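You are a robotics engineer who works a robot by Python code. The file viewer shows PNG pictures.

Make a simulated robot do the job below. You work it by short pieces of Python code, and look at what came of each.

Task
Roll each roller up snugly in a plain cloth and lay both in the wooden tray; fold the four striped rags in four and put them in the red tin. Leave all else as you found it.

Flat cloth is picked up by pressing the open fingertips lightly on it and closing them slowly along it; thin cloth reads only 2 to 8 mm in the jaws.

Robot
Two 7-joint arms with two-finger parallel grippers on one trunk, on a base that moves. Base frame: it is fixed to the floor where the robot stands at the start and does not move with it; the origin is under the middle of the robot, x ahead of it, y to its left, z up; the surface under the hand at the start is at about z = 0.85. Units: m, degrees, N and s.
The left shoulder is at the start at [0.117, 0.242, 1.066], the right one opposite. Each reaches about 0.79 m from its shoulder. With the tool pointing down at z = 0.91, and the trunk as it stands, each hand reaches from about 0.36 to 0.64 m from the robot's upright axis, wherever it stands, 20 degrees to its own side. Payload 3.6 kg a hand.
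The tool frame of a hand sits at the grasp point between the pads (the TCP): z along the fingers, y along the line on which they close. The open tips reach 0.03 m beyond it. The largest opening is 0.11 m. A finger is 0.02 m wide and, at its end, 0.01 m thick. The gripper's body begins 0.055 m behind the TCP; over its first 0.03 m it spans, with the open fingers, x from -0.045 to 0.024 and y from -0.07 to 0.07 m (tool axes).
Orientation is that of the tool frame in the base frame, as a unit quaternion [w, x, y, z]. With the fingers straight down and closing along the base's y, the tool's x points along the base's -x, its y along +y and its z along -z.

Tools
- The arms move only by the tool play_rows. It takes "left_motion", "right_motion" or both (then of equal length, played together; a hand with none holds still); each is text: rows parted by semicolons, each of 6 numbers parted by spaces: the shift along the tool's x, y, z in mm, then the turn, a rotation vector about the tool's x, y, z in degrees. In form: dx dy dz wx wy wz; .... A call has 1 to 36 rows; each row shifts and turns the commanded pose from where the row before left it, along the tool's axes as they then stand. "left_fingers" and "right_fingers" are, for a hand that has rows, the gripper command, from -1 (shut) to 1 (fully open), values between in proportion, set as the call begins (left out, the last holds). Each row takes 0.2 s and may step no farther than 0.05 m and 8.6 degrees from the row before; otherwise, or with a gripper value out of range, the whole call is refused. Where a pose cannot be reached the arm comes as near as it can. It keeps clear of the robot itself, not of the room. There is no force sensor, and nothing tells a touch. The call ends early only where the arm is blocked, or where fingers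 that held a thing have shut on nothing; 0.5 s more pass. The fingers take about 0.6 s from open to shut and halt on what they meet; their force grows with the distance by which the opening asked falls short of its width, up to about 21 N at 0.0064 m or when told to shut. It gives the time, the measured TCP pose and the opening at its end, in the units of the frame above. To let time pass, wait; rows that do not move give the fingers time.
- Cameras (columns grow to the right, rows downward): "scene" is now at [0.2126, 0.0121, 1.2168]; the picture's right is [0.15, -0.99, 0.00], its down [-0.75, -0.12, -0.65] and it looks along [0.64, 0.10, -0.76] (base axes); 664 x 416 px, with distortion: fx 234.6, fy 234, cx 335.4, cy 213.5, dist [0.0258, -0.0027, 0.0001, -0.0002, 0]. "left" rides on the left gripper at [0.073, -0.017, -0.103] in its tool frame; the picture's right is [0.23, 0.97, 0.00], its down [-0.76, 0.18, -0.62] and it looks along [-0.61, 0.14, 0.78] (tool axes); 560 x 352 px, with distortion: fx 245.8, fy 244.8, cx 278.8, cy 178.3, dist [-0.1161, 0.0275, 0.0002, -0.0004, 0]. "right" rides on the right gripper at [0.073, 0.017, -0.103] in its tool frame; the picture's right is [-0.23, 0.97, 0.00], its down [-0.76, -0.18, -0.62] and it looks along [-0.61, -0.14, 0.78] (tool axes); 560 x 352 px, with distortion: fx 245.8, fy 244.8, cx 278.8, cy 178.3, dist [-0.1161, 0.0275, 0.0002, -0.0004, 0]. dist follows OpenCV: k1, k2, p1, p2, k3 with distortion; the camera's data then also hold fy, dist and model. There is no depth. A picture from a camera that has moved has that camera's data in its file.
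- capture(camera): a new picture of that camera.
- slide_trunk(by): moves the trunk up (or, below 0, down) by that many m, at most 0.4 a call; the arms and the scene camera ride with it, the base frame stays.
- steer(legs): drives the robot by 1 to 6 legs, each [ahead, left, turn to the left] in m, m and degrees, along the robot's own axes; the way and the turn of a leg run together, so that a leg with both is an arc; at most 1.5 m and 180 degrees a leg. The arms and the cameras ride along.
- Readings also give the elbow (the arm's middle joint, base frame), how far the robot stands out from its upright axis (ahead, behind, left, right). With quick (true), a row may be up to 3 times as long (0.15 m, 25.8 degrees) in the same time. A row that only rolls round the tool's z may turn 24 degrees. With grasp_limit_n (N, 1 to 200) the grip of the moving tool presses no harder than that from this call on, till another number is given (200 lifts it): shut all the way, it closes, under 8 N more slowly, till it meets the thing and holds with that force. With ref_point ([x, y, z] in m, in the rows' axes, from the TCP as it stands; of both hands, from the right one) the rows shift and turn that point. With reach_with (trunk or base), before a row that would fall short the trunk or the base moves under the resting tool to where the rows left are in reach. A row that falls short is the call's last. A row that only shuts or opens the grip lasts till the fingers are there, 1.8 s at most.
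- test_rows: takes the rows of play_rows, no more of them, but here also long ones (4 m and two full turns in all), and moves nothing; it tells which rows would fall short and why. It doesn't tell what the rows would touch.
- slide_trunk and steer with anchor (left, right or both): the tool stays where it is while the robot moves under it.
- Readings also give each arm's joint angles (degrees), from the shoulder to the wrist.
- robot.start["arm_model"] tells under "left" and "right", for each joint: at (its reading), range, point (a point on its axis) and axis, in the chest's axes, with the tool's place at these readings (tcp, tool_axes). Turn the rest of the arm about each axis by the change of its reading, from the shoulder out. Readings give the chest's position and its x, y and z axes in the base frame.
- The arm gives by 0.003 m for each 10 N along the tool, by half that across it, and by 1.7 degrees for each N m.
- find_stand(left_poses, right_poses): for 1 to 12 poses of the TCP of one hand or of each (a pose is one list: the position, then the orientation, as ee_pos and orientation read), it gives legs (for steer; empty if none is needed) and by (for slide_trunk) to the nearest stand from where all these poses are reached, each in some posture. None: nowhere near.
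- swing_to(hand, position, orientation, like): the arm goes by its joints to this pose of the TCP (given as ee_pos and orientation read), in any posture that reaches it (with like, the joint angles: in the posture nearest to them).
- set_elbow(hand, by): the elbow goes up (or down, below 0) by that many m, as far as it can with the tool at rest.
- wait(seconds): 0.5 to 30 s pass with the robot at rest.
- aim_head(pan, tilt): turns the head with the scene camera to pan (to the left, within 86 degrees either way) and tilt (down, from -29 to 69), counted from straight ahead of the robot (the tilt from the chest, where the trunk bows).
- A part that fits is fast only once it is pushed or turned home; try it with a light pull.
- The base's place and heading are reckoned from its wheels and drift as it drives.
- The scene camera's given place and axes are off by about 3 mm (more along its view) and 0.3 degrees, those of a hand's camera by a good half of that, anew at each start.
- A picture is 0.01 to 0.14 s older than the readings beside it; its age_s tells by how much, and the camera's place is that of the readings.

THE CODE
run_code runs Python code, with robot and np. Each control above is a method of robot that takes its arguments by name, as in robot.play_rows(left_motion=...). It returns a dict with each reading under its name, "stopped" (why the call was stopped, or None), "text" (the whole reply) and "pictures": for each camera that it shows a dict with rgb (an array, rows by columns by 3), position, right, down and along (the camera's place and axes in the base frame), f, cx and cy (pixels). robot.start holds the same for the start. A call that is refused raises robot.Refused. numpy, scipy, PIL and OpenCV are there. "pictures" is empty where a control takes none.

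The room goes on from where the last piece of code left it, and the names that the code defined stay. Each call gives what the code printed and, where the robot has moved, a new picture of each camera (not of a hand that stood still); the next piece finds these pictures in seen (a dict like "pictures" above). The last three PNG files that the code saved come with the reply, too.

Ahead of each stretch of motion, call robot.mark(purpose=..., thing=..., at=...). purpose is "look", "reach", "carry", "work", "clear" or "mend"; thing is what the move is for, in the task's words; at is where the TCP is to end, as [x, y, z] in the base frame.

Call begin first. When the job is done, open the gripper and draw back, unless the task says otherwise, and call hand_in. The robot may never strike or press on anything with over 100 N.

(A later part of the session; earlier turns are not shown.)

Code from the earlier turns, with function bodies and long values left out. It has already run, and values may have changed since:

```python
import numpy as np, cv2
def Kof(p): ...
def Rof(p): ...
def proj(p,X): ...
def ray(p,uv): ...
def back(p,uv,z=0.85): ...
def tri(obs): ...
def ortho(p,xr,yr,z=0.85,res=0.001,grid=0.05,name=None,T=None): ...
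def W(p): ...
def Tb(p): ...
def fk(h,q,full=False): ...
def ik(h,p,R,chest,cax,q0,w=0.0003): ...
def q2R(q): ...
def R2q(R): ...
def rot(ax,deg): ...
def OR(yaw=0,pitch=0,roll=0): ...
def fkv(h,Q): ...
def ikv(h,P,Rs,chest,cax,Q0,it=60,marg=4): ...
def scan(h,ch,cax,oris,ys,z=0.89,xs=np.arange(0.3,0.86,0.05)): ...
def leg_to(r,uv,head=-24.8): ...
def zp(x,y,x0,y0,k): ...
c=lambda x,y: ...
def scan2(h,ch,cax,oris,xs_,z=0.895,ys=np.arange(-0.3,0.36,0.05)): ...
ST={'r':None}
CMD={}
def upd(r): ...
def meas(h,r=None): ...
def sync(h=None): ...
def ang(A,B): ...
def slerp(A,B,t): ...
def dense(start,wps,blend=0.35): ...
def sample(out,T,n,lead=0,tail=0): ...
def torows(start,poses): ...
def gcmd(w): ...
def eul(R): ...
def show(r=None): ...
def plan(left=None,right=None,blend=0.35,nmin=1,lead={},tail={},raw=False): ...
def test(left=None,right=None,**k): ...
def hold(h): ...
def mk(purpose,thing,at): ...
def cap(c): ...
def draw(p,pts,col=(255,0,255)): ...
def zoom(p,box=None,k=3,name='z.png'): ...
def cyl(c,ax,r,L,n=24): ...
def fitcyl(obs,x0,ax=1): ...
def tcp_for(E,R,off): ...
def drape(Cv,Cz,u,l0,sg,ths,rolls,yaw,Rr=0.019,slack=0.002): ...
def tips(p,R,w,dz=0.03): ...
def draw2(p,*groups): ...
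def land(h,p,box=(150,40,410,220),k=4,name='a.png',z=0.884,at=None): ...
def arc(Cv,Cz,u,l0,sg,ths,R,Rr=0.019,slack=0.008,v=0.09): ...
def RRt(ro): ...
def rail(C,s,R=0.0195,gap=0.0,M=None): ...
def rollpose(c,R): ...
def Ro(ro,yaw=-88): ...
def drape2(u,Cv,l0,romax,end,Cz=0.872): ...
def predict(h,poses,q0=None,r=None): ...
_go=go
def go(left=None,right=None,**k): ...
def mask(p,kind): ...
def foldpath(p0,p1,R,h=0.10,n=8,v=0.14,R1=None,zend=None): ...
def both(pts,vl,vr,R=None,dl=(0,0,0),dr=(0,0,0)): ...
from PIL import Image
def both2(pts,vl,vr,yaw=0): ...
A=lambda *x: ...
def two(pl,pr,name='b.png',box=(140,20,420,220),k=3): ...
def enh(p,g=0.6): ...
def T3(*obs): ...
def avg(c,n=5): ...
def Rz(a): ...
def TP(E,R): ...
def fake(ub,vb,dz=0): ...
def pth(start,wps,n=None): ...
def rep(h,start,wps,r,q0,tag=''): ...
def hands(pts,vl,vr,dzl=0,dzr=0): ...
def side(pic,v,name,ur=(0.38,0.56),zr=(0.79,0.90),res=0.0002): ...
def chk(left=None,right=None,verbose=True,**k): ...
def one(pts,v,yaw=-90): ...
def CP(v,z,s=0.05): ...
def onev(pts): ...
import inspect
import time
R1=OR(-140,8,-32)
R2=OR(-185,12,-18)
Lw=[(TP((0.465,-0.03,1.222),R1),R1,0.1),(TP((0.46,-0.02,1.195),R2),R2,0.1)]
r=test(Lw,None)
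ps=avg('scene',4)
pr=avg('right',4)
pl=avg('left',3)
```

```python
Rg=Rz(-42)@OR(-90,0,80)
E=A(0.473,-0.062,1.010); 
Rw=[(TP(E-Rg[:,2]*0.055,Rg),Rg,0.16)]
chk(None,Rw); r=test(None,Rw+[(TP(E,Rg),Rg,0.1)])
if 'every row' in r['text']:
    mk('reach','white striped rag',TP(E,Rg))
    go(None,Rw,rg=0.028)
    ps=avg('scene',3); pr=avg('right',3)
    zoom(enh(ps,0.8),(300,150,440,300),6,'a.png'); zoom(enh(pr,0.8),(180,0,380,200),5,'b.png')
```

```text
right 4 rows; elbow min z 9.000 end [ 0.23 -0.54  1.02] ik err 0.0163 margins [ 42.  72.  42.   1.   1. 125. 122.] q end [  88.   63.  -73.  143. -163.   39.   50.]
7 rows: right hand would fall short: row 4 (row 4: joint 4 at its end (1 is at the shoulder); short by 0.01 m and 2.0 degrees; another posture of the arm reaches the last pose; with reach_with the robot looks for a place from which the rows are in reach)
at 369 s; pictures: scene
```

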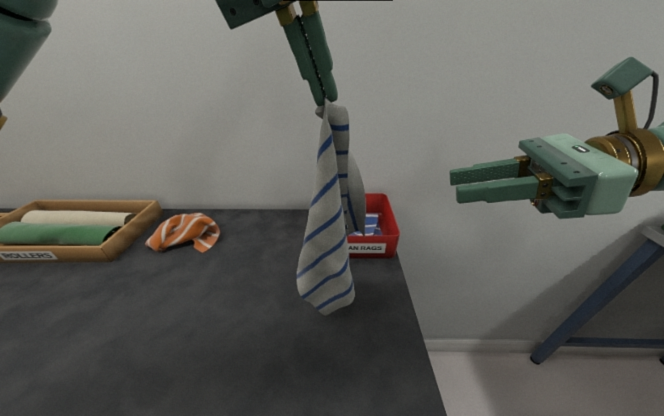

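```python
for az,ro in [(-20,75),(-28,75),(-28,65),(-35,65),(-35,55),(-42,55),(-35,75)]:
    Rg=Rz(az)@OR(-90,0,ro)
    Rw=[(TP(E-Rg[:,2]*0.05,Rg),Rg,0.16),(TP(E,Rg),Rg,0.1)]
    print(az,ro,end=' '); chk(None,Rw)
Bs=[]
for i in range(6):
    a=cap('scene'); b=cap('right'); Bs.append((a,b)); time.sleep(0.15)
Image.fromarray(cv2.resize(np.hstack([enh(b,0.8)['rgb'][60:160,260:320] for a,b in Bs]),None,fx=4,fy=4,interpolation=cv2.INTER_CUBIC)).save('a.png')
```

```text
-20 75 right 6 rows; elbow min z 9.000 end [ 0.26 -0.51  1.12] ik err 0.0000 margins [ 48.  74.  38.  18. 105. 124. 112.] q end [ 122.   54. -109.  123.  -59.    6.  -30.]
-28 75 right 6 rows; elbow min z 9.000 end [ 0.26 -0.52  1.08] ik err 0.0058 margins [ 38.  74.  33.  11.  28. 127. 117.] q end [ 110.   56.  -95.  129. -136.   20.   38.]
-28 65 right 6 rows; elbow min z 9.000 end [ 0.27 -0.5   1.14] ik err 0.0000 margins [ 35.  74.  35.  13.  48. 124. 122.] q end [ 129.   51. -109.  127. -116.   22.   29.]
-35 65 right 6 rows; elbow min z 9.000 end [ 0.27 -0.5   1.14] ik err 0.0000 margins [ 34.  74.  37.   8.  26. 126. 124.] q end [ 126.   51. -106.  131. -138.   32.   48.]
-35 55 right 7 rows; elbow min z 9.000 end [ 0.28 -0.48  1.18] ik err 0.0000 margins [ 30.  69.  38.  13.  48. 122. 126.] q end [ 135.   46. -109.  127. -116.   37.   33.]
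-42 55 right 7 rows; elbow min z 9.000 end [ 0.28 -0.47  1.18] ik err 0.0000 margins [ 29.  67.  38.   9.  35. 119. 124.] q end [ 136.   44. -109.  130. -129.   44.   48.]
-35 75 right 7 rows; elbow min z 9.000 end [ 0.27 -0.51  1.07] ik err 0.0002 margins [ 35.  73.  32.   5.   7. 127. 117.] q end [ 108.   55.  -93.  134. -157.   32.   55.]
at 369 s; pictures: a.png
```

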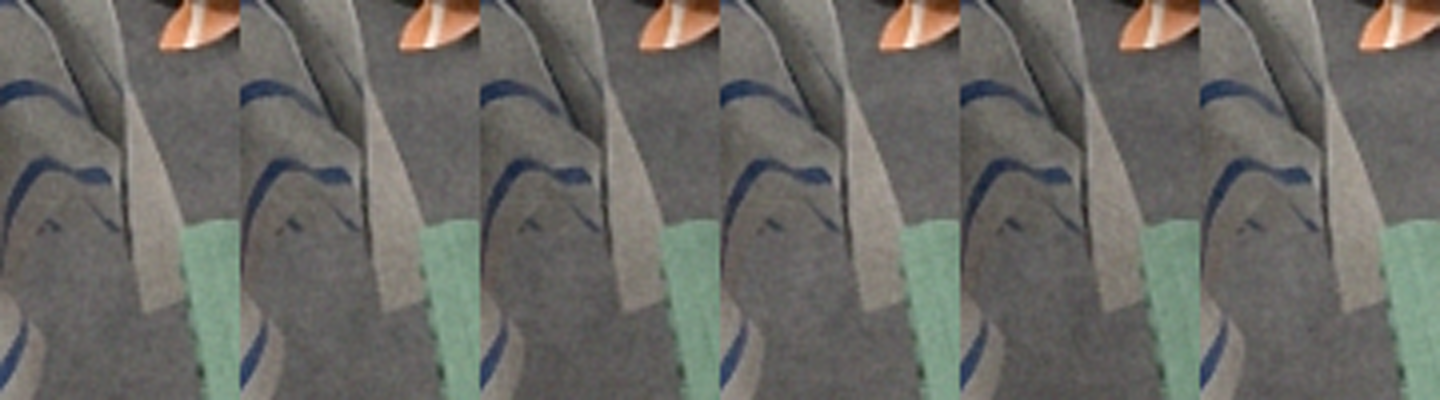

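```python
R2=OR(-160,12,-18)
Lw=[(TP((0.468,-0.02,1.20),R2),R2,0.06)]
Rg=Rz(-15)@OR(-90,0,75)
E=A(0.497,-0.055,1.015)
Rw=[(TP(E-Rg[:,2]*0.06,Rg),Rg,0.12)]
chk(Lw,Rw); r=test(Lw,Rw)
if 'every row' in r['text']:
    mk('reach','white striped rag',TP(E,Rg))
    go(Lw,Rw,rg=0.03)
    time.sleep(2.5)
    ps=cap('scene'); pr=cap('right')
    zoom(enh(ps,0.8),(300,150,440,300),6,'a.png'); zoom(enh(pr,0.8),(180,0,380,200),5,'b.png')
```

```text
left 5 rows; elbow min z 1.216 end [0.33 0.26 1.23] ik err 0.0000 margins [ 35.  36.  80.  69.   9.  27. 118.] q end [ 135.   14.  -67.   73.  155. -132.  -40.]
right 5 rows; elbow min z 9.000 end [ 0.24 -0.54  1.08] ik err 0.0000 margins [ 54.  75.  55.  25. 119. 119. 108.] q end [110.  61. -92. 117. -45.  29. -60.]
5 rows: every row is in reach
left uvz [ 0.4629 -0.0093  1.2283] ypr [-159.8   11.9  -18.1] grip 0.0019 err [1.1 1.6 0.4] 0.3 q [134.9, 14.2, -66.9, 72.8, 154.9, -131.3, -40.6] elb [0.33 0.26 1.23]
right uvz [ 0.4742 -0.139   1.0392] ypr [-94.1  14.2  74.3] grip 0.0294 err [-0.3 -0.   0.9] 0.4 q [110.4, 61.3, -92.1, 116.3, -44.0, 29.8, -60.5] elb [ 0.24 -0.54  1.08]
t 370.3 stopped None base [-0.0558 -0.0316] -24.9 chest [ 0.0443 -0.0339  1.0742]
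at 374 s; pictures: scene, right, left, a.png, b.png
```

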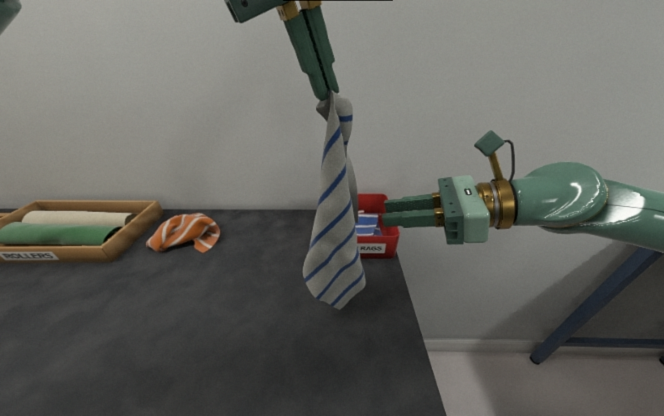

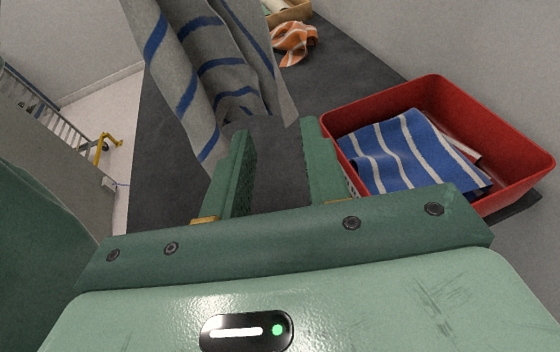

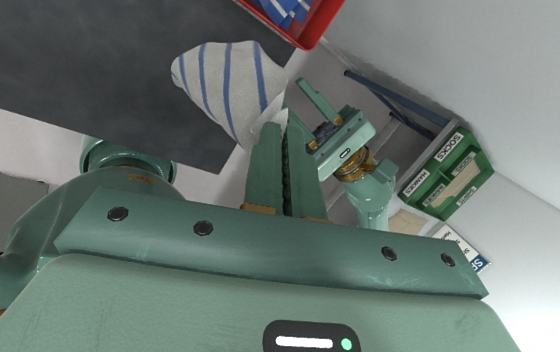

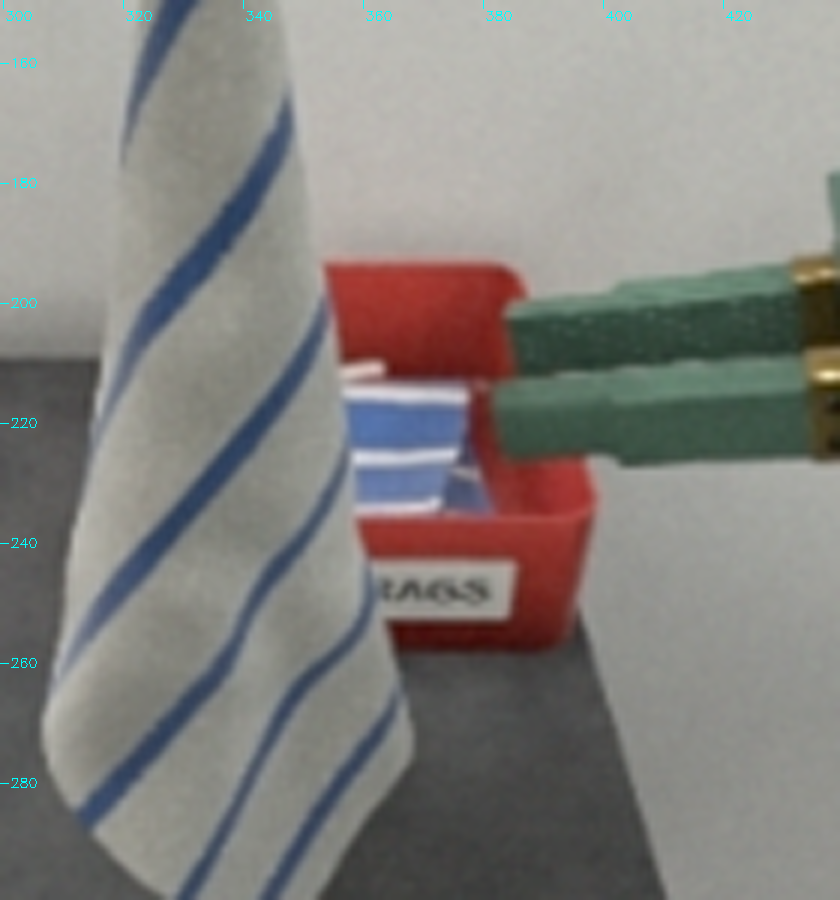

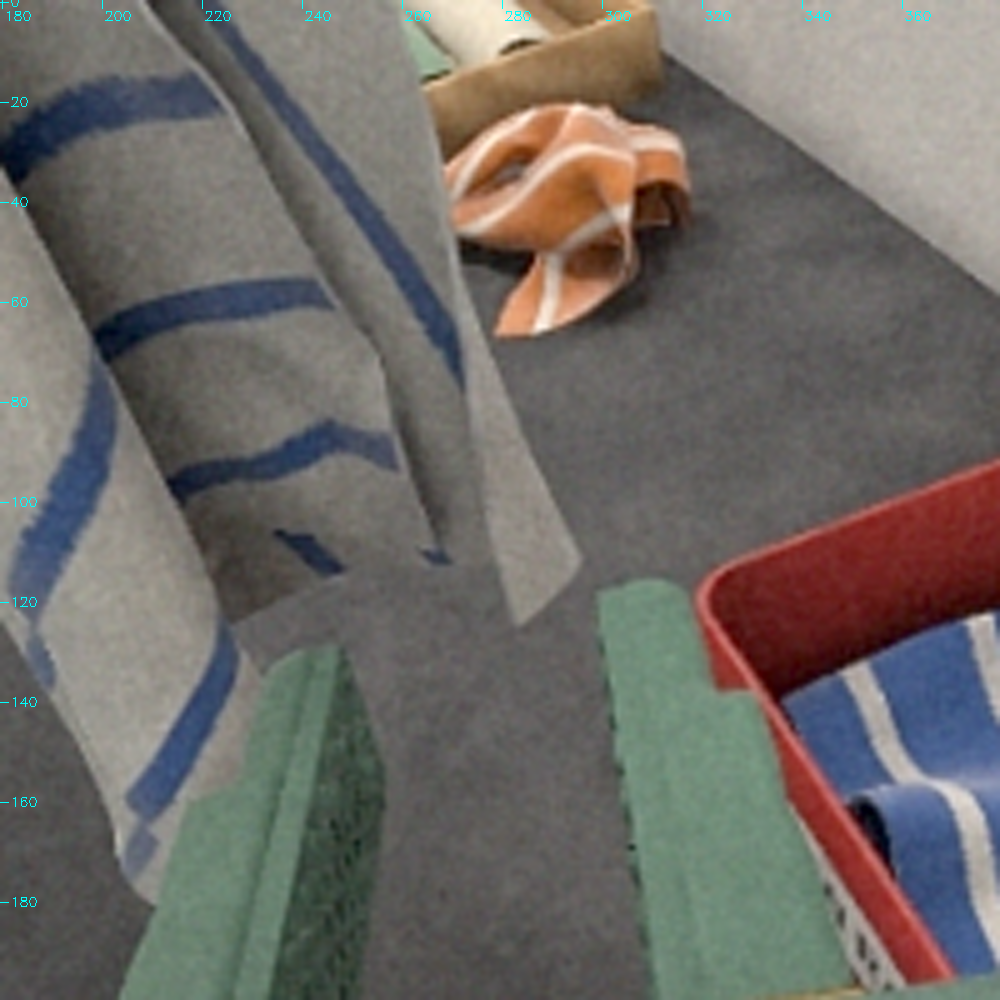

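```python
print([np.round(Tb(back(pr,(283.5,125),z))[0],4).tolist() for z in (0.997,1.002,1.007)])
print('edge pt',[np.round(Tb(back(pr,(296,112),z))[0],4).tolist() for z in (0.997,1.002,1.007)])
print('D edge',[np.round(Tb(back(pr,(269,112),z))[0],4).tolist() for z in (0.99,1.0,1.01)])
Bs=[]
for i in range(5):
    a=cap('scene'); b=cap('right'); Bs.append((a,b)); time.sleep(0.25)
Image.fromarray(cv2.resize(np.hstack([enh(b,0.8)['rgb'][60:160,240:320] for a,b in Bs]),None,fx=4,fy=4,interpolation=cv2.INTER_CUBIC)).save('a.png')
Image.fromarray(cv2.resize(np.hstack([enh(a,0.8)['rgb'][170:270,320:400] for a,b in Bs]),None,fx=4,fy=4,interpolation=cv2.INTER_CUBIC)).save('b.png')
```

```text
[[0.4932, -0.0623, 0.997], [0.4923, -0.068, 1.002], [0.4915, -0.0737, 1.007]]
edge pt [[0.5084, -0.0524, 0.997], [0.507, -0.0585, 1.002], [0.5056, -0.0645, 1.007]]
D edge [[0.4881, -0.0291, 0.99], [0.4868, -0.0422, 1.0], [0.4856, -0.0554, 1.01]]
at 376 s; pictures: a.png, b.png
```

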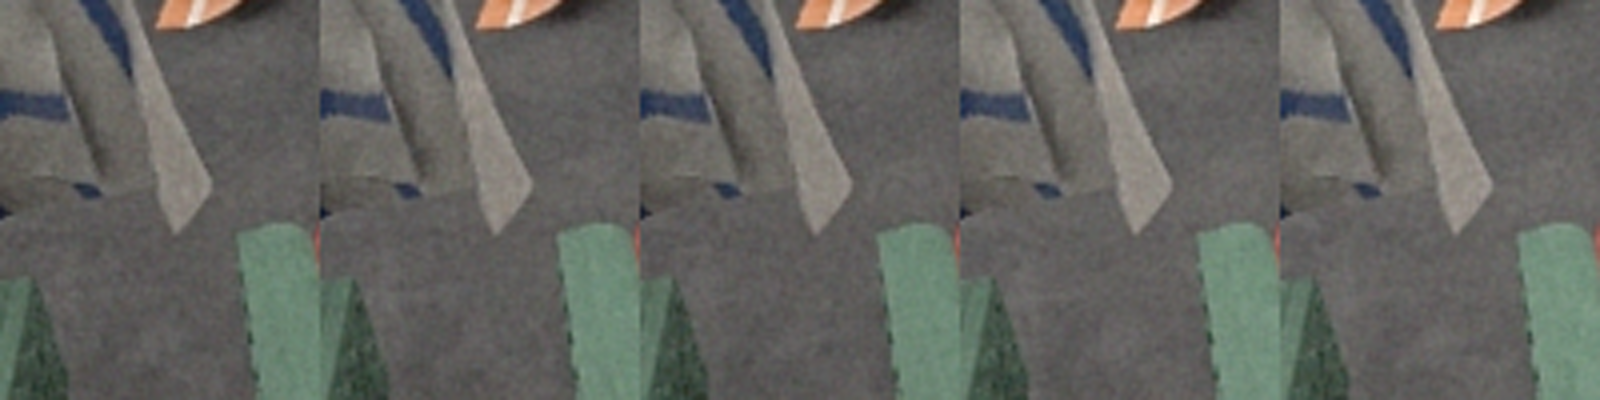

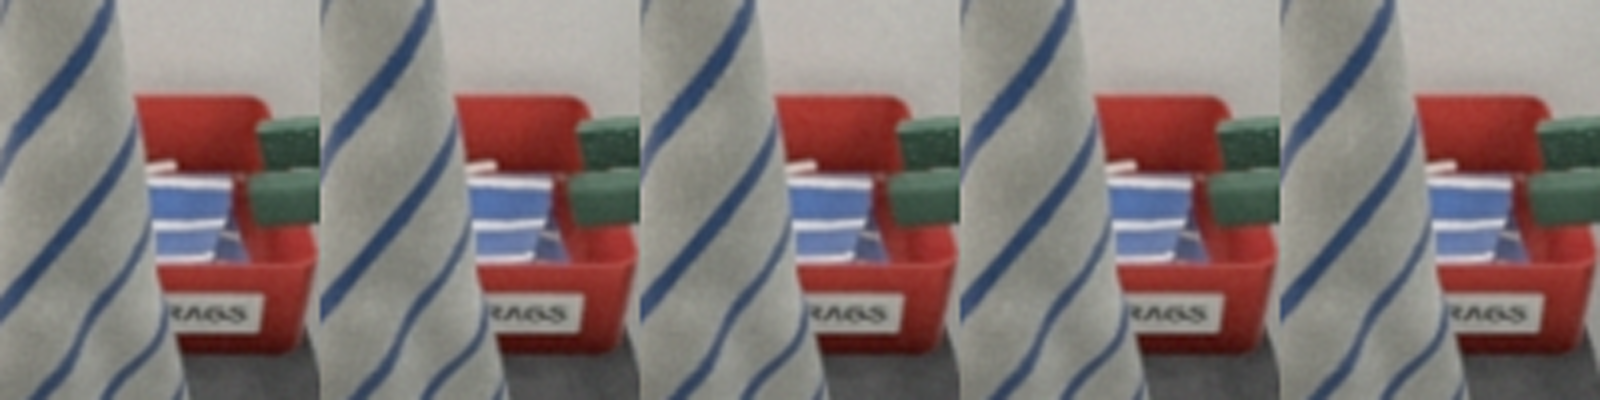

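```python
E=A(0.503,-0.045,1.011)
Rw=[(TP(E-Rg[:,2]*0.03,Rg),Rg,0.10),(TP(E,Rg),Rg,0.07)]
mk('reach','white striped rag',TP(E,Rg))
go(None,Rw,rg=0.026)
pr=cap('right'); ps=cap('scene')
zoom(enh(ps,0.8),(300,150,440,300),6,'a.png'); zoom(enh(pr,0.8),(180,30,380,230),5,'b.png')
```

```text
left uvz [ 0.4628 -0.0092  1.2286] ypr [-159.8   11.9  -18.1] grip 0.0019 err [1.  1.7 0.7] 0.3 q [135.0, 14.1, -66.9, 72.7, 155.0, -131.4, -40.6] elb [0.33 0.26 1.23]
right uvz [ 0.4953 -0.0733  1.0194] ypr [-93.8  14.3  74.3] grip 0.0256 err [-0.2 -0.3  0.6] 0.3 q [110.3, 49.1, -96.0, 111.8, -47.1, 19.9, -53.1] elb [ 0.29 -0.49  1.08]
t 377.2 stopped None base [-0.0558 -0.0316] -24.9 chest [ 0.0446 -0.0337  1.0741]
at 378 s; pictures: scene, right, a.png, b.png
```

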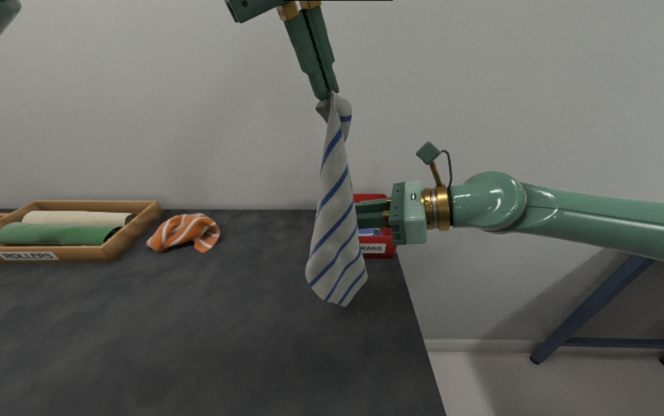

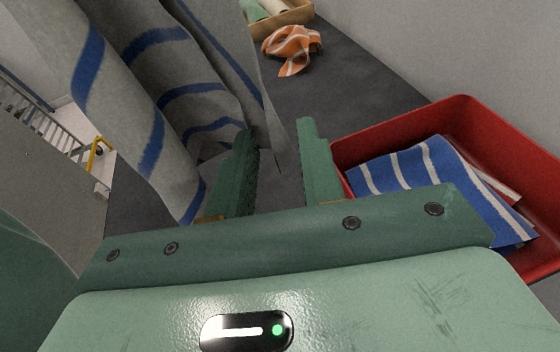

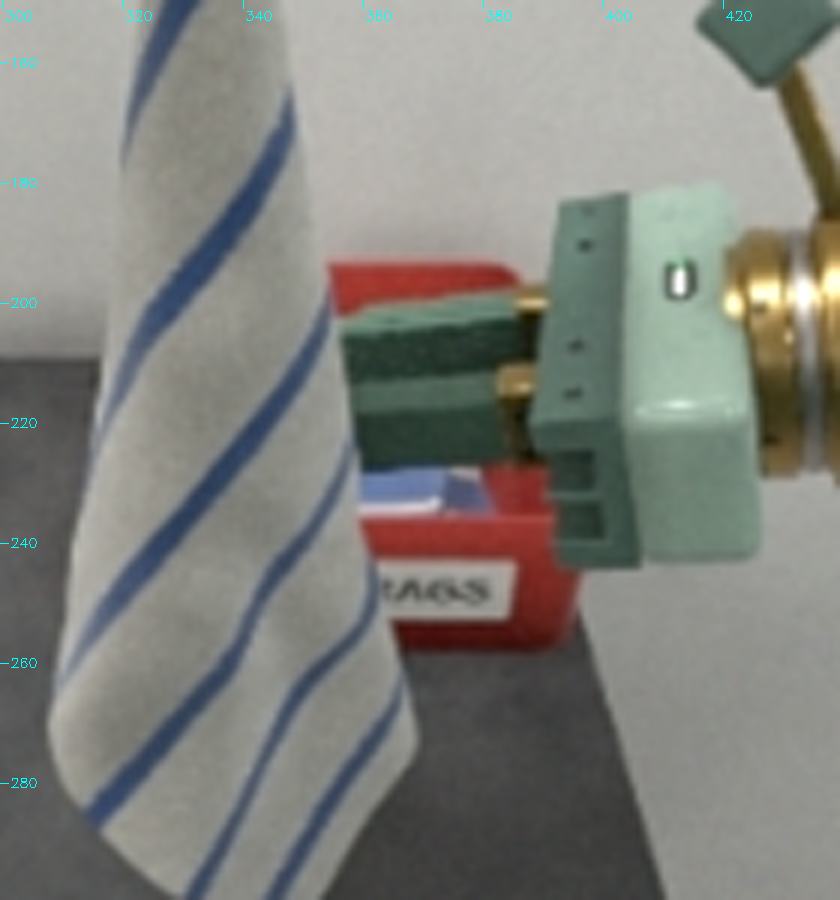

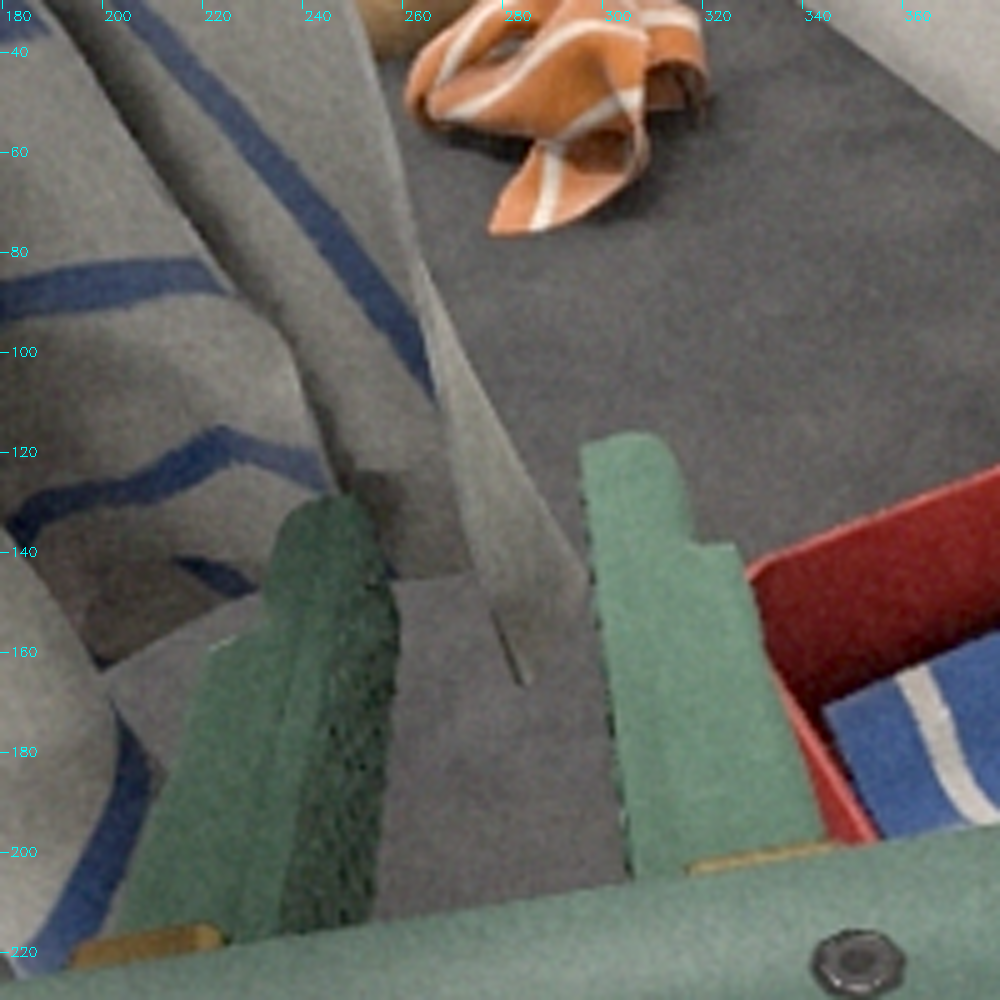

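```python
X,e=T3((Bs[-1][1],(284,118.5)),(pr,(285,167))); print(X,e)
tip=CMD['right'][0]+Rg[:,2]*0.03
print('in tool frame rel. to tip',np.round(Rg.T@(X-tip),4))
X,e=T3((Bs[-1][1],(293,107)),(pr,(298,147))); print(X,e,np.round(Rg.T@(X-tip),4))
X,e=T3((Bs[-1][1],(256.5,90)),(pr,(244,127))); print('D stripe end',X,e,np.round(Rg.T@(X-tip),4))
```

```text
[ 0.4972 -0.0576  0.9989] [0.0014, 0.0014]
in tool frame rel. to tip [-0.0152 -0.0023 -0.0101]
[ 0.5108 -0.0424  0.995 ] [0.0017, 0.0017] [-0.0143  0.0069  0.0085]
D stripe end [ 0.4839 -0.0301  1.0176] [0.0003, 0.0003] [ 0.0088 -0.0223  0.0074]
at 378 s; pictures: none, as the robot has not moved
```

```python
E2=E+Rg@A(-0.004,0.003,0.009)
go(None,[(TP(E2,Rg),Rg,0.06)],quiet=True)
go(None,[(TP(E2+Rg@A(0,0,0.002),Rg),Rg,0.06)],rg=0.0,nmin=2)
pr=cap('right'); zoom(enh(pr,0.8),(180,30,380,230),5,'b.png')
```

```text
left uvz [ 0.4627 -0.0095  1.2286] ypr [-159.8   11.9  -18.1] grip 0.0019 err [0.9 1.4 0.7] 0.3 q [135.0, 14.1, -66.9, 72.7, 155.0, -131.4, -40.6] elb [0.33 0.26 1.23]
right uvz [ 0.5009 -0.0648  1.0124] ypr [-93.8  14.1  74.4] grip 0.0019 err [-0.  -0.3  0.3] 0.4 q [109.3, 47.1, -96.0, 110.2, -47.3, 19.1, -53.2] elb [ 0.3  -0.48  1.08]
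t 381.3 stopped None base [-0.0558 -0.0316] -24.9 chest [ 0.0445 -0.0339  1.0741]
at 382 s; pictures: scene, right, b.png
```

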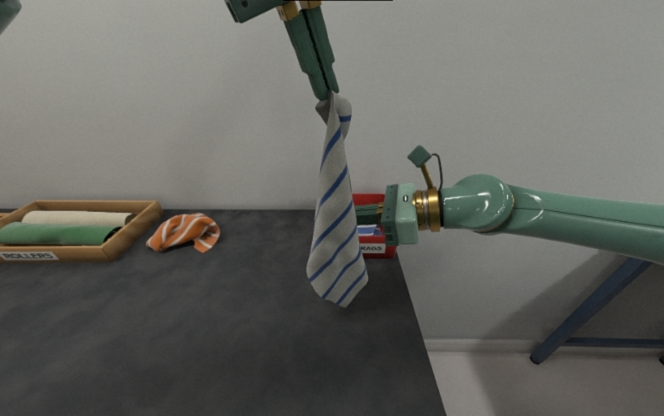

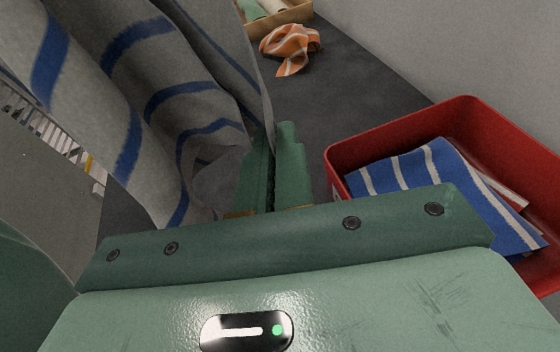

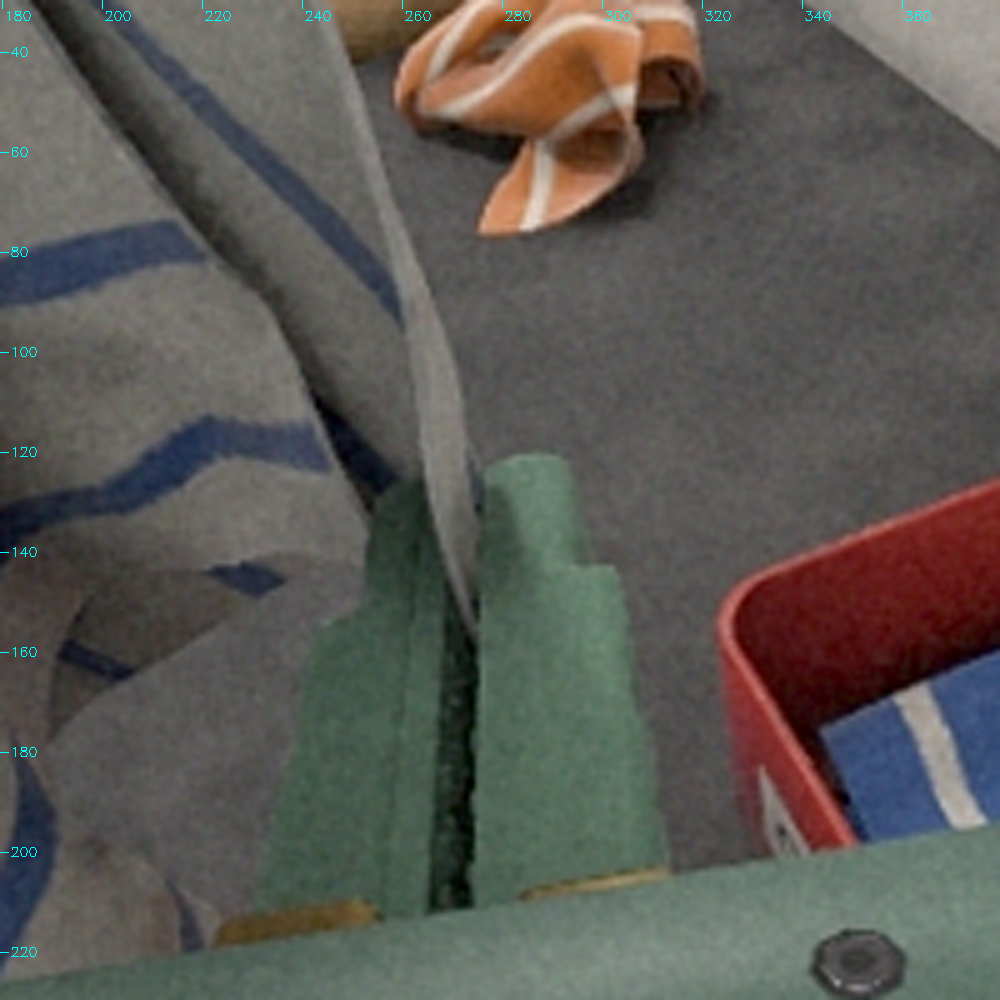

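```python
La=OR(-205,12,-26); Lb=OR(-255,13,-35)
Ra=OR(-92,13,45); Rb=OR(-90,13,10)
Lw=[(TP((0.45,0.0,1.188),La),La,0.1),(TP((0.42,0.02,1.14),Lb),Lb,0.1)]
Rw=[(TP((0.468,-0.138,1.06),Ra),Ra,0.12),(TP((0.42,-0.175,1.14),Rb),Rb,0.12)]
chk(Lw,Rw); r=test(Lw,Rw)
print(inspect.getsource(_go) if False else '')
if 'every row' in r['text']:
    mk('work','white striped rag',Rw[-1][0])
    go(Lw,Rw)
    time.sleep(2)
    ps=cap('scene'); pr=cap('right'); pl=cap('left')
    zoom(enh(ps,0.8),(220,60,520,360),3,'a.png'); two(enh(pl,0.8),enh(pr,0.8),'b.png',box=(140,0,420,220),k=3)
```

```text
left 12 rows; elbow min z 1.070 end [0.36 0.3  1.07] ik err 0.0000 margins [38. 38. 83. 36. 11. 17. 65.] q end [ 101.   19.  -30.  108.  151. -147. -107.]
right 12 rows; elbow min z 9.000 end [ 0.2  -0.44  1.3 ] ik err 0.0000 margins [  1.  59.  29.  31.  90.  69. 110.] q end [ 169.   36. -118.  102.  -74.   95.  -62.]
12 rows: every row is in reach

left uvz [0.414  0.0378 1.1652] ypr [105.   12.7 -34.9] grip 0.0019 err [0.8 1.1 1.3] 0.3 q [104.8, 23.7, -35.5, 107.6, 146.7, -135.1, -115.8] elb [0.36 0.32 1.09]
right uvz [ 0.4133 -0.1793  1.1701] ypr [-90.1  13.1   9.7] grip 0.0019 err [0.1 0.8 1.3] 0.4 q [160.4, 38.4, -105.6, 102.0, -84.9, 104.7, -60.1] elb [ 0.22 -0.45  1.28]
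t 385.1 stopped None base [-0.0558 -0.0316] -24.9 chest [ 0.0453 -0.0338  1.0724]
at 387 s; pictures: scene, right, left, a.png, b.png
```

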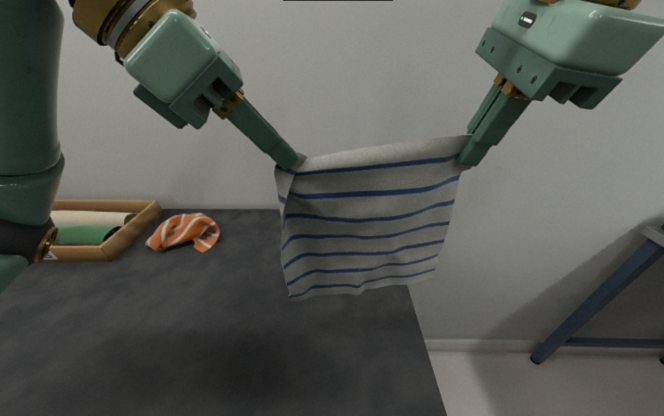

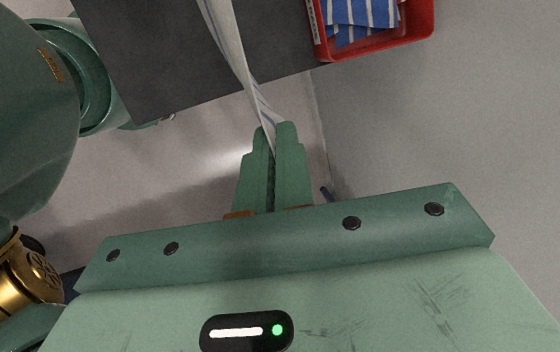

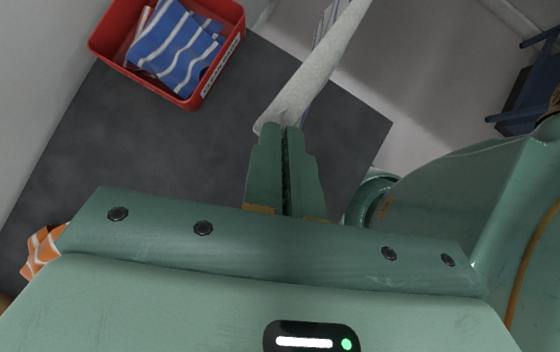

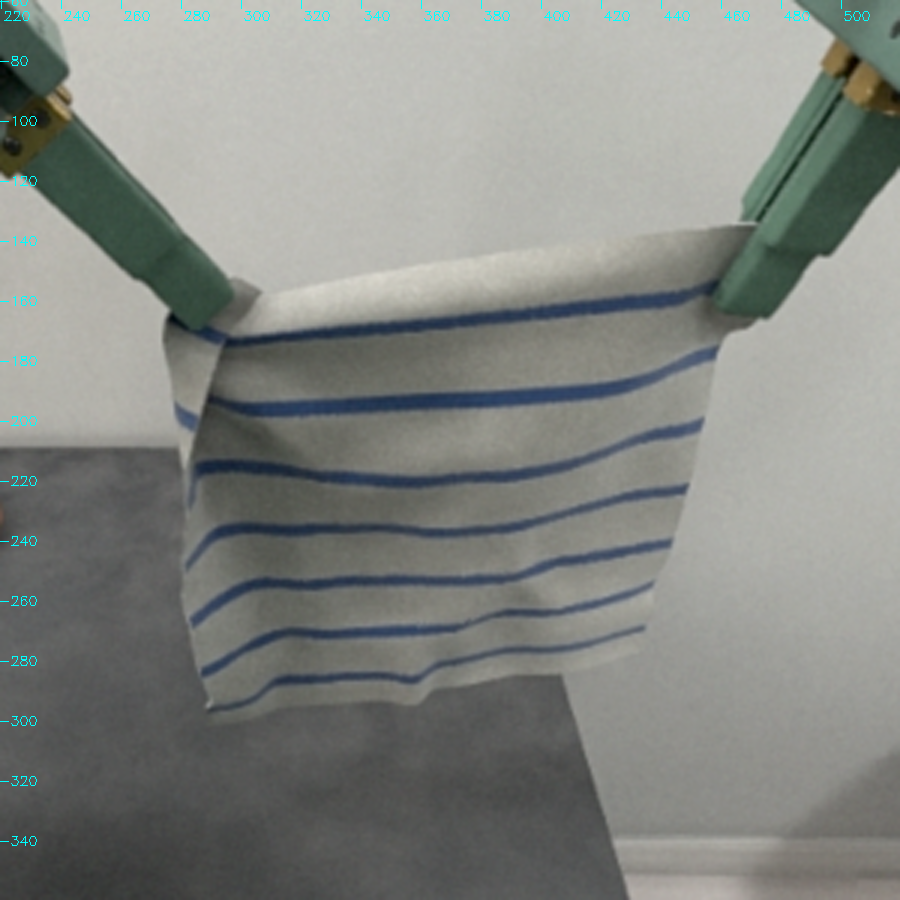

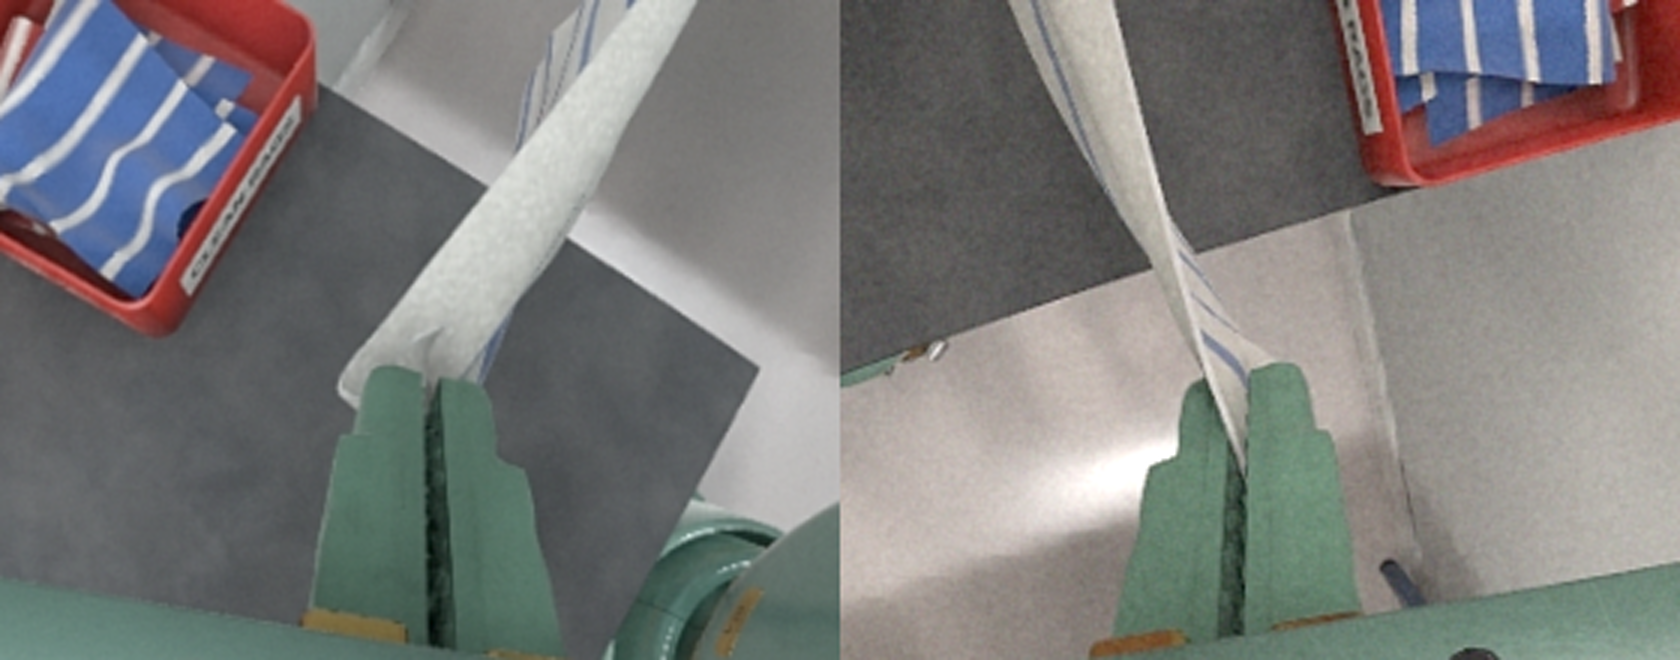

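```python
def front(pic,u,name,vr=(0.09,-0.23),zr=(0.88,1.19),res=0.0003):
    vs=np.arange(vr[0],vr[1],-res); zs=np.arange(zr[1],zr[0],-res)
    Z,V=np.meshgrid(zs,vs,indexing='ij')
    uv=proj(pic,W(np.stack([np.full(V.size,u),V.ravel(),Z.ravel()],1))).astype(np.float32)
    im=cv2.remap(pic['rgb'],uv[:,0].reshape(V.shape),uv[:,1].reshape(V.shape),cv2.INTER_CUBIC)
    for z in np.arange(np.ceil(zr[0]/0.02)*0.02,zr[1],0.02):
        r_=int((zr[1]-z)/res); cv2.line(im,(0,r_),(im.shape[1],r_),(200,200,0),1); cv2.putText(im,'%.2f'%z,(2,r_-2),0,0.42,(0,255,255),1)
    for v in np.arange(np.floor(vr[0]/0.02)*0.02,vr[1],-0.02):
        c=int((vr[0]-v)/res); cv2.line(im,(c,0),(c,im.shape[0]),(200,200,0),1); cv2.putText(im,'%.2f'%v,(c+2,12),0,0.42,(0,255,255),1)
    Image.fromarray(im).save(name)
ps=avg('scene',3)
front(enh(ps,0.8),0.422,'a.png')
```

```text
at 387 s; pictures: a.png
```

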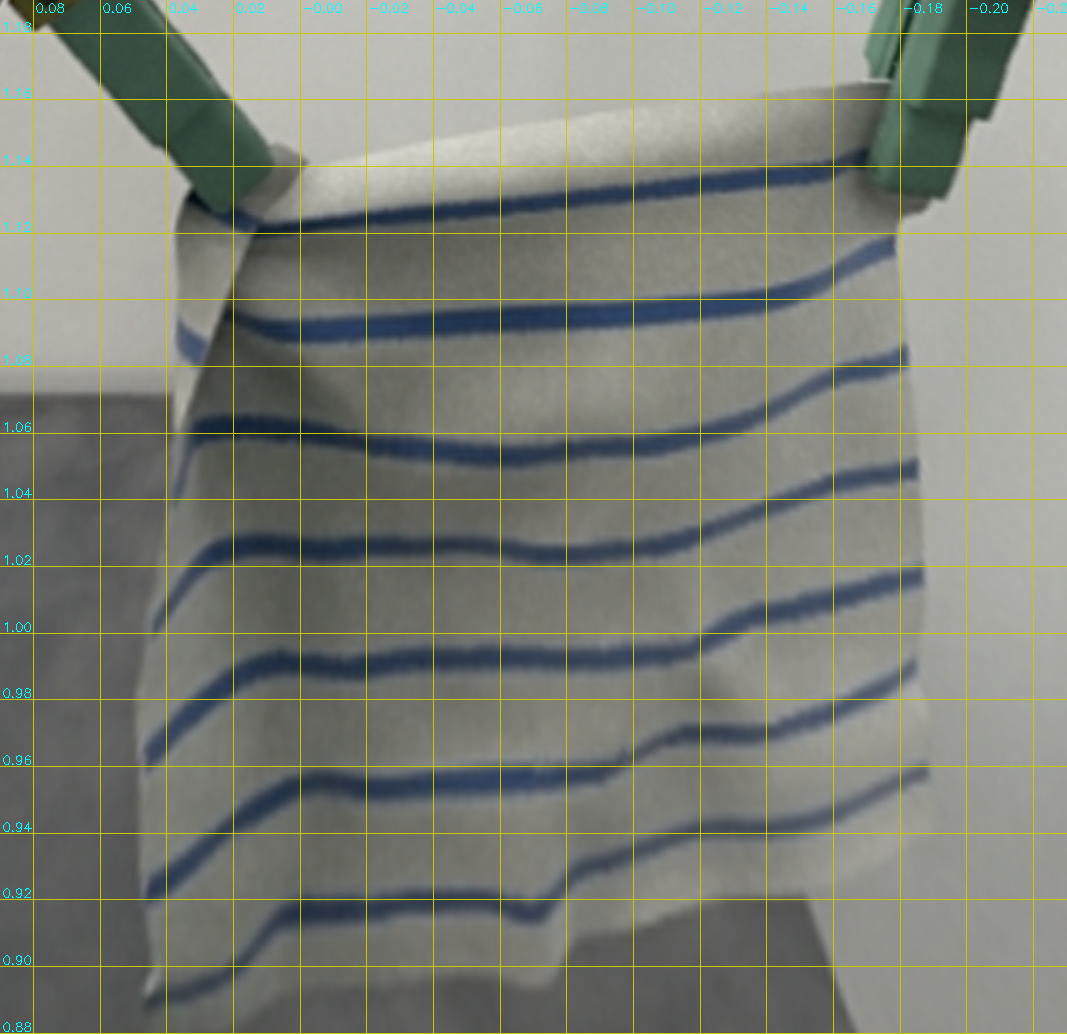

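```python
def hands2(pts,vl,vr,yawl=-255):
    L=[];Rr=[]
    for u,z,pit,ro,s,dul,dzl,pl_,rl in pts:
        R=OR(yawl,pl_,rl); L.append((TP((u+dul,vl,z+dzl),R),R,s))
        R=OR(-90,pit,ro); Rr.append((TP((u,vr,z),R),R,s))
    return L,Rr
VL,VR=-0.002,-0.196
Lw,Rw=hands2([(0.375,1.118,16,10,0.10,0,0.02,13,-35),(0.382,1.092,15,8,0.10,0,0.02,13,-35),(0.42,1.055,13,6,0.11,0.002,0.02,12,-35),(0.47,1.006,10,5,0.11,0.004,0.02,10,-33),(0.520,0.958,10,4,0.09,0.004,0.02,10,-30)],VL,VR)
L2,R2_=hands2([(0.48,0.94,16,3,0.1,-0.008,0.017,14,-30),(0.45,0.908,24,2,0.1,-0.014,0.012,20,-28),(0.428,0.869,34,0,0.07,-0.02,0.0,25,-25)],VL,VR)
chk(Lw+L2,Rw+R2_,blend=0.25); r=test(Lw,Rw,blend=0.25)
if 'every row' in r['text']:
    mk('work','white striped rag',Rw[-1][0])
    go(Lw,Rw,blend=0.25)
    ps=avg('scene',3); pr=avg('right',3); pl=avg('left',3)
    ortho(enh(ps,0.8),(0.34,0.56),(-0.24,0.08),z=0.853,res=0.0003,T=W,name='a.png',grid=0.02); two(enh(pl,0.8),enh(pr,0.8),'b.png',box=(140,0,420,220),k=3)
```

```text
left 23 rows; elbow min z 0.843 end [0.27 0.28 0.84] ik err 0.0000 margins [ 64.  35. 105.   8.  18.  23.  36.] q end [  54.   17.  -42.  136.   94. -141. -124.]
right 23 rows; elbow min z 9.000 end [ 0.29 -0.45  1.19] ik err 0.0000 margins [  7.  59.  20.   3.  18.  61. 115.] q end [ 137.   38. -127.  141. -146.   81.   -3.]
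14 rows: every row is in reach
left 14 rows; elbow min z 0.955 end [0.35 0.25 0.96] ik err 0.0000 margins [ 64.  34. 110.  26.  18.  23.  34.] q end [  80.   11.  -31.   96.  120. -141. -138.]
Traceback (most recent call last):
  File "code199", line 13, in <module>
    go(Lw,Rw,blend=0.25)
    ~~^^^^^^^^^^^^^^^^^^
  File "code63", line 12, in go
    if not chk(left,right,verbose=False,**k): raise RuntimeError('elbow would sink; nothing moved')
                                              ^^^^^^^^^^^^^^^^^^^^^^^^^^^^^^^^^^^^^^^^^^^^^^^^^^^^^
RuntimeError: elbow would sink; nothing moved
at 387 s; pictures: scene
```

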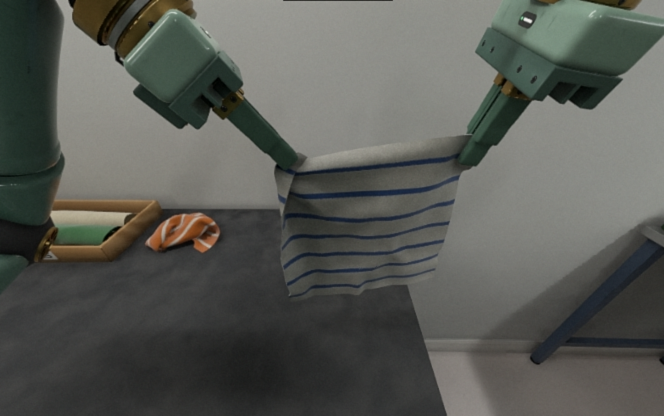

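```python
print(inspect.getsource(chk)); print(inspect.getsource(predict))
def plan(rl,pls):
    a=hands2([(0.375,1.118,16,10,0.10,0,0.02,13,rl[0]),(0.382,1.092,15,8,0.10,0,0.02,13,rl[0]),(0.42,1.055,13,6,0.11,0.002,0.02,12,rl[1]),(0.47,1.006,10,5,0.11,0.004,0.02,pls[0],rl[2]),(0.520,0.958,10,4,0.09,0.004,0.02,pls[0],rl[2])],VL,VR)
    b=hands2([(0.48,0.94,16,3,0.1,-0.008,0.017,pls[1],rl[2]),(0.45,0.908,24,2,0.1,-0.014,0.012,pls[2],rl[2]),(0.428,0.869,34,0,0.07,-0.02,0.0,pls[3],rl[2])],VL,VR)
    return a,b
for rl in [(-25,-18,-12),(-20,-10,-5)]:
    a,b=plan(rl,(10,14,20,25)); chk(a[0],None,blend=0.25); chk(a[0]+b[0],None,blend=0.25)
```

```text
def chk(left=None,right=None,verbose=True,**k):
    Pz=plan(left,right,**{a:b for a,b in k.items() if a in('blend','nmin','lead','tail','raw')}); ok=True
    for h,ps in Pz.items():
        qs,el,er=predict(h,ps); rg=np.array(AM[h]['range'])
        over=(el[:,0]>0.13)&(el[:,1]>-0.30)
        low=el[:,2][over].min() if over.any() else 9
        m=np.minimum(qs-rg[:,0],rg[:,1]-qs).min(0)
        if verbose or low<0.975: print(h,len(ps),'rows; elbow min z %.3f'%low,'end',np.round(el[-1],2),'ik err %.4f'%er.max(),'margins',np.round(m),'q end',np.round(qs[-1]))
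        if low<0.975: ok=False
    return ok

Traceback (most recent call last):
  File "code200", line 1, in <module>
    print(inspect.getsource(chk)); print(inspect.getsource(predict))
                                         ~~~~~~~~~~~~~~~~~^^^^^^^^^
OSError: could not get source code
at 387 s; pictures: none, as the robot has not moved
```

```python
def zplan(rl,pls):
    a=hands2([(0.375,1.118,16,10,0.10,0,0.02,13,rl[0]),(0.382,1.092,15,8,0.10,0,0.02,13,rl[0]),(0.42,1.055,13,6,0.11,0.002,0.02,12,rl[1]),(0.47,1.006,10,5,0.11,0.004,0.02,pls[0],rl[2]),(0.520,0.958,10,4,0.09,0.004,0.02,pls[0],rl[2])],VL,VR)
    b=hands2([(0.48,0.94,16,3,0.1,-0.008,0.017,pls[1],rl[2]),(0.45,0.908,24,2,0.1,-0.014,0.012,pls[2],rl[2]),(0.428,0.869,34,0,0.07,-0.02,0.0,pls[3],rl[2])],VL,VR)
    return a,b
for rl in [(-25,-18,-12),(-20,-10,-5)]:
    a,b=zplan(rl,(10,14,20,25)); chk(a[0],None,blend=0.25); chk(a[0]+b[0],None,blend=0.25)
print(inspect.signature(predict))
# elbow-up start postures
for q0 in ([128,30,-70,105,155,-115,-100],[140,35,-90,105,160,-100,-90]):
    qs,el,er=predict('left',[CMD['left']]*6,q0,ST['r']); print(np.round(qs[-1]),np.round(el[-1],2),er[-1])
    for rl in [(-35,-33,-28),(-28,-24,-20)]:
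        a,b=zplan(rl,(10,14,20,25)); rep('left',CMD['left'],a[0]+b[0],ST['r'],qs[-1],str(rl))
```

```text
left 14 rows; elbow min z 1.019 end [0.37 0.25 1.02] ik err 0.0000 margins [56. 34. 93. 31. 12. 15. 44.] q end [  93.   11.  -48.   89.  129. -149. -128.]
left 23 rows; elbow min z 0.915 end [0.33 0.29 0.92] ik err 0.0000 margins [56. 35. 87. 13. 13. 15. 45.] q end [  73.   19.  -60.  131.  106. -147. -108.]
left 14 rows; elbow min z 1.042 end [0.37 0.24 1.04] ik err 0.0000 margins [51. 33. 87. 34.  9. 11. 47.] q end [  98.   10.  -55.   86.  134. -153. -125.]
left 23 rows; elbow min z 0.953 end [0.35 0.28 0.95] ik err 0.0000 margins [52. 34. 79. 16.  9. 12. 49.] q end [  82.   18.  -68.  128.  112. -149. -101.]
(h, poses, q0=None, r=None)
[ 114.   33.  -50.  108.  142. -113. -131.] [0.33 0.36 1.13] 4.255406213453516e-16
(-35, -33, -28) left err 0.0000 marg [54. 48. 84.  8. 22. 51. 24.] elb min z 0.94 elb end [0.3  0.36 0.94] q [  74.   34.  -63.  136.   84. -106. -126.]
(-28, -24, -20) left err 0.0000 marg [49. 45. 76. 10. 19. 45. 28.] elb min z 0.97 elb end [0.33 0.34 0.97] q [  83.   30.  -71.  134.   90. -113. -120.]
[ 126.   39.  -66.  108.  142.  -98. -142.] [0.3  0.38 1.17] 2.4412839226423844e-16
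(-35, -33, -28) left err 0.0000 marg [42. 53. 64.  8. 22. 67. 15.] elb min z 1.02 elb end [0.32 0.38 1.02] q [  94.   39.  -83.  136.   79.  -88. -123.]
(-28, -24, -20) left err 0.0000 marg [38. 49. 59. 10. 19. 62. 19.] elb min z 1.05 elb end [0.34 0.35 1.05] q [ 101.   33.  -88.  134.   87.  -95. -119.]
at 387 s; pictures: none, as the robot has not moved
```

```python
mk('work','white striped rag',TP((0.52,VR,0.958),OR(-90,10,4)))
upd(robot.set_elbow(hand='left',by=0.09)); show()
a,b=zplan((-30,-25,-20),(10,14,20,25))
ok=chk(a[0]+b[0],a[1]+b[1],blend=0.25); r=test(a[0],a[1],blend=0.25)
if ok and 'every row' in r['text']:
    go(a[0],a[1],blend=0.25)
    ps=avg('scene',3); pr=avg('right',3); pl=avg('left',3)
    ortho(enh(ps,0.8),(0.34,0.56),(-0.24,0.08),z=0.853,res=0.0003,T=W,name='a.png',grid=0.02); two(enh(pl,0.8),enh(pr,0.8),'b.png',box=(140,0,420,220),k=3)
```

```text
left uvz [0.4141 0.0379 1.1649] ypr [104.9  12.6 -34.9] grip 0.0019 err [0.8 1.1 1. ] 0.5 q [128.7, 39.7, -69.4, 107.6, 143.4, -95.5, -144.5] elb [0.3  0.39 1.18]
right uvz [ 0.4133 -0.1796  1.1699] ypr [-90.   13.    9.8] grip 0.0019 err [0.  0.5 1.1] 0.2 q [160.5, 38.5, -105.5, 102.1, -84.9, 104.8, -60.2] elb [ 0.22 -0.45  1.28]
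t 388.6 stopped None base [-0.0558 -0.0316] -24.9 chest [ 0.0458 -0.0338  1.0718]
left 23 rows; elbow min z 1.064 end [0.34 0.35 1.06] ik err 0.0000 margins [37. 50. 55. 10. 20. 65. 17.] q end [ 105.   33.  -92.  134.   86.  -90. -119.]
right 23 rows; elbow min z 9.000 end [ 0.29 -0.45  1.19] ik err 0.0000 margins [  7.  59.  20.   2.  18.  61. 115.] q end [ 137.   38. -127.  142. -146.   81.   -3.]
14 rows: every row is in reach
left uvz [0.5192 0.0095 1.0055] ypr [105.1   9.8 -20.1] grip 0.0019 err [ 0.4  1.4 -0.3] 0.3 q [113.3, 26.4, -80.0, 92.4, 125.6, -97.0, -156.2] elb [0.35 0.32 1.11]
right uvz [ 0.5156 -0.1988  0.9885] ypr [-89.9  10.    4. ] grip 0.0019 err [ 0.8 -0.7  1. ] 0.1 q [131.4, 37.1, -105.7, 98.4, -104.8, 94.8, -59.6] elb [ 0.31 -0.44  1.18]
t 392.6 stopped None base [-0.0558 -0.0316] -24.9 chest [ 0.045  -0.034   1.0731]
at 393 s; pictures: scene, right, left, a.png, b.png
```

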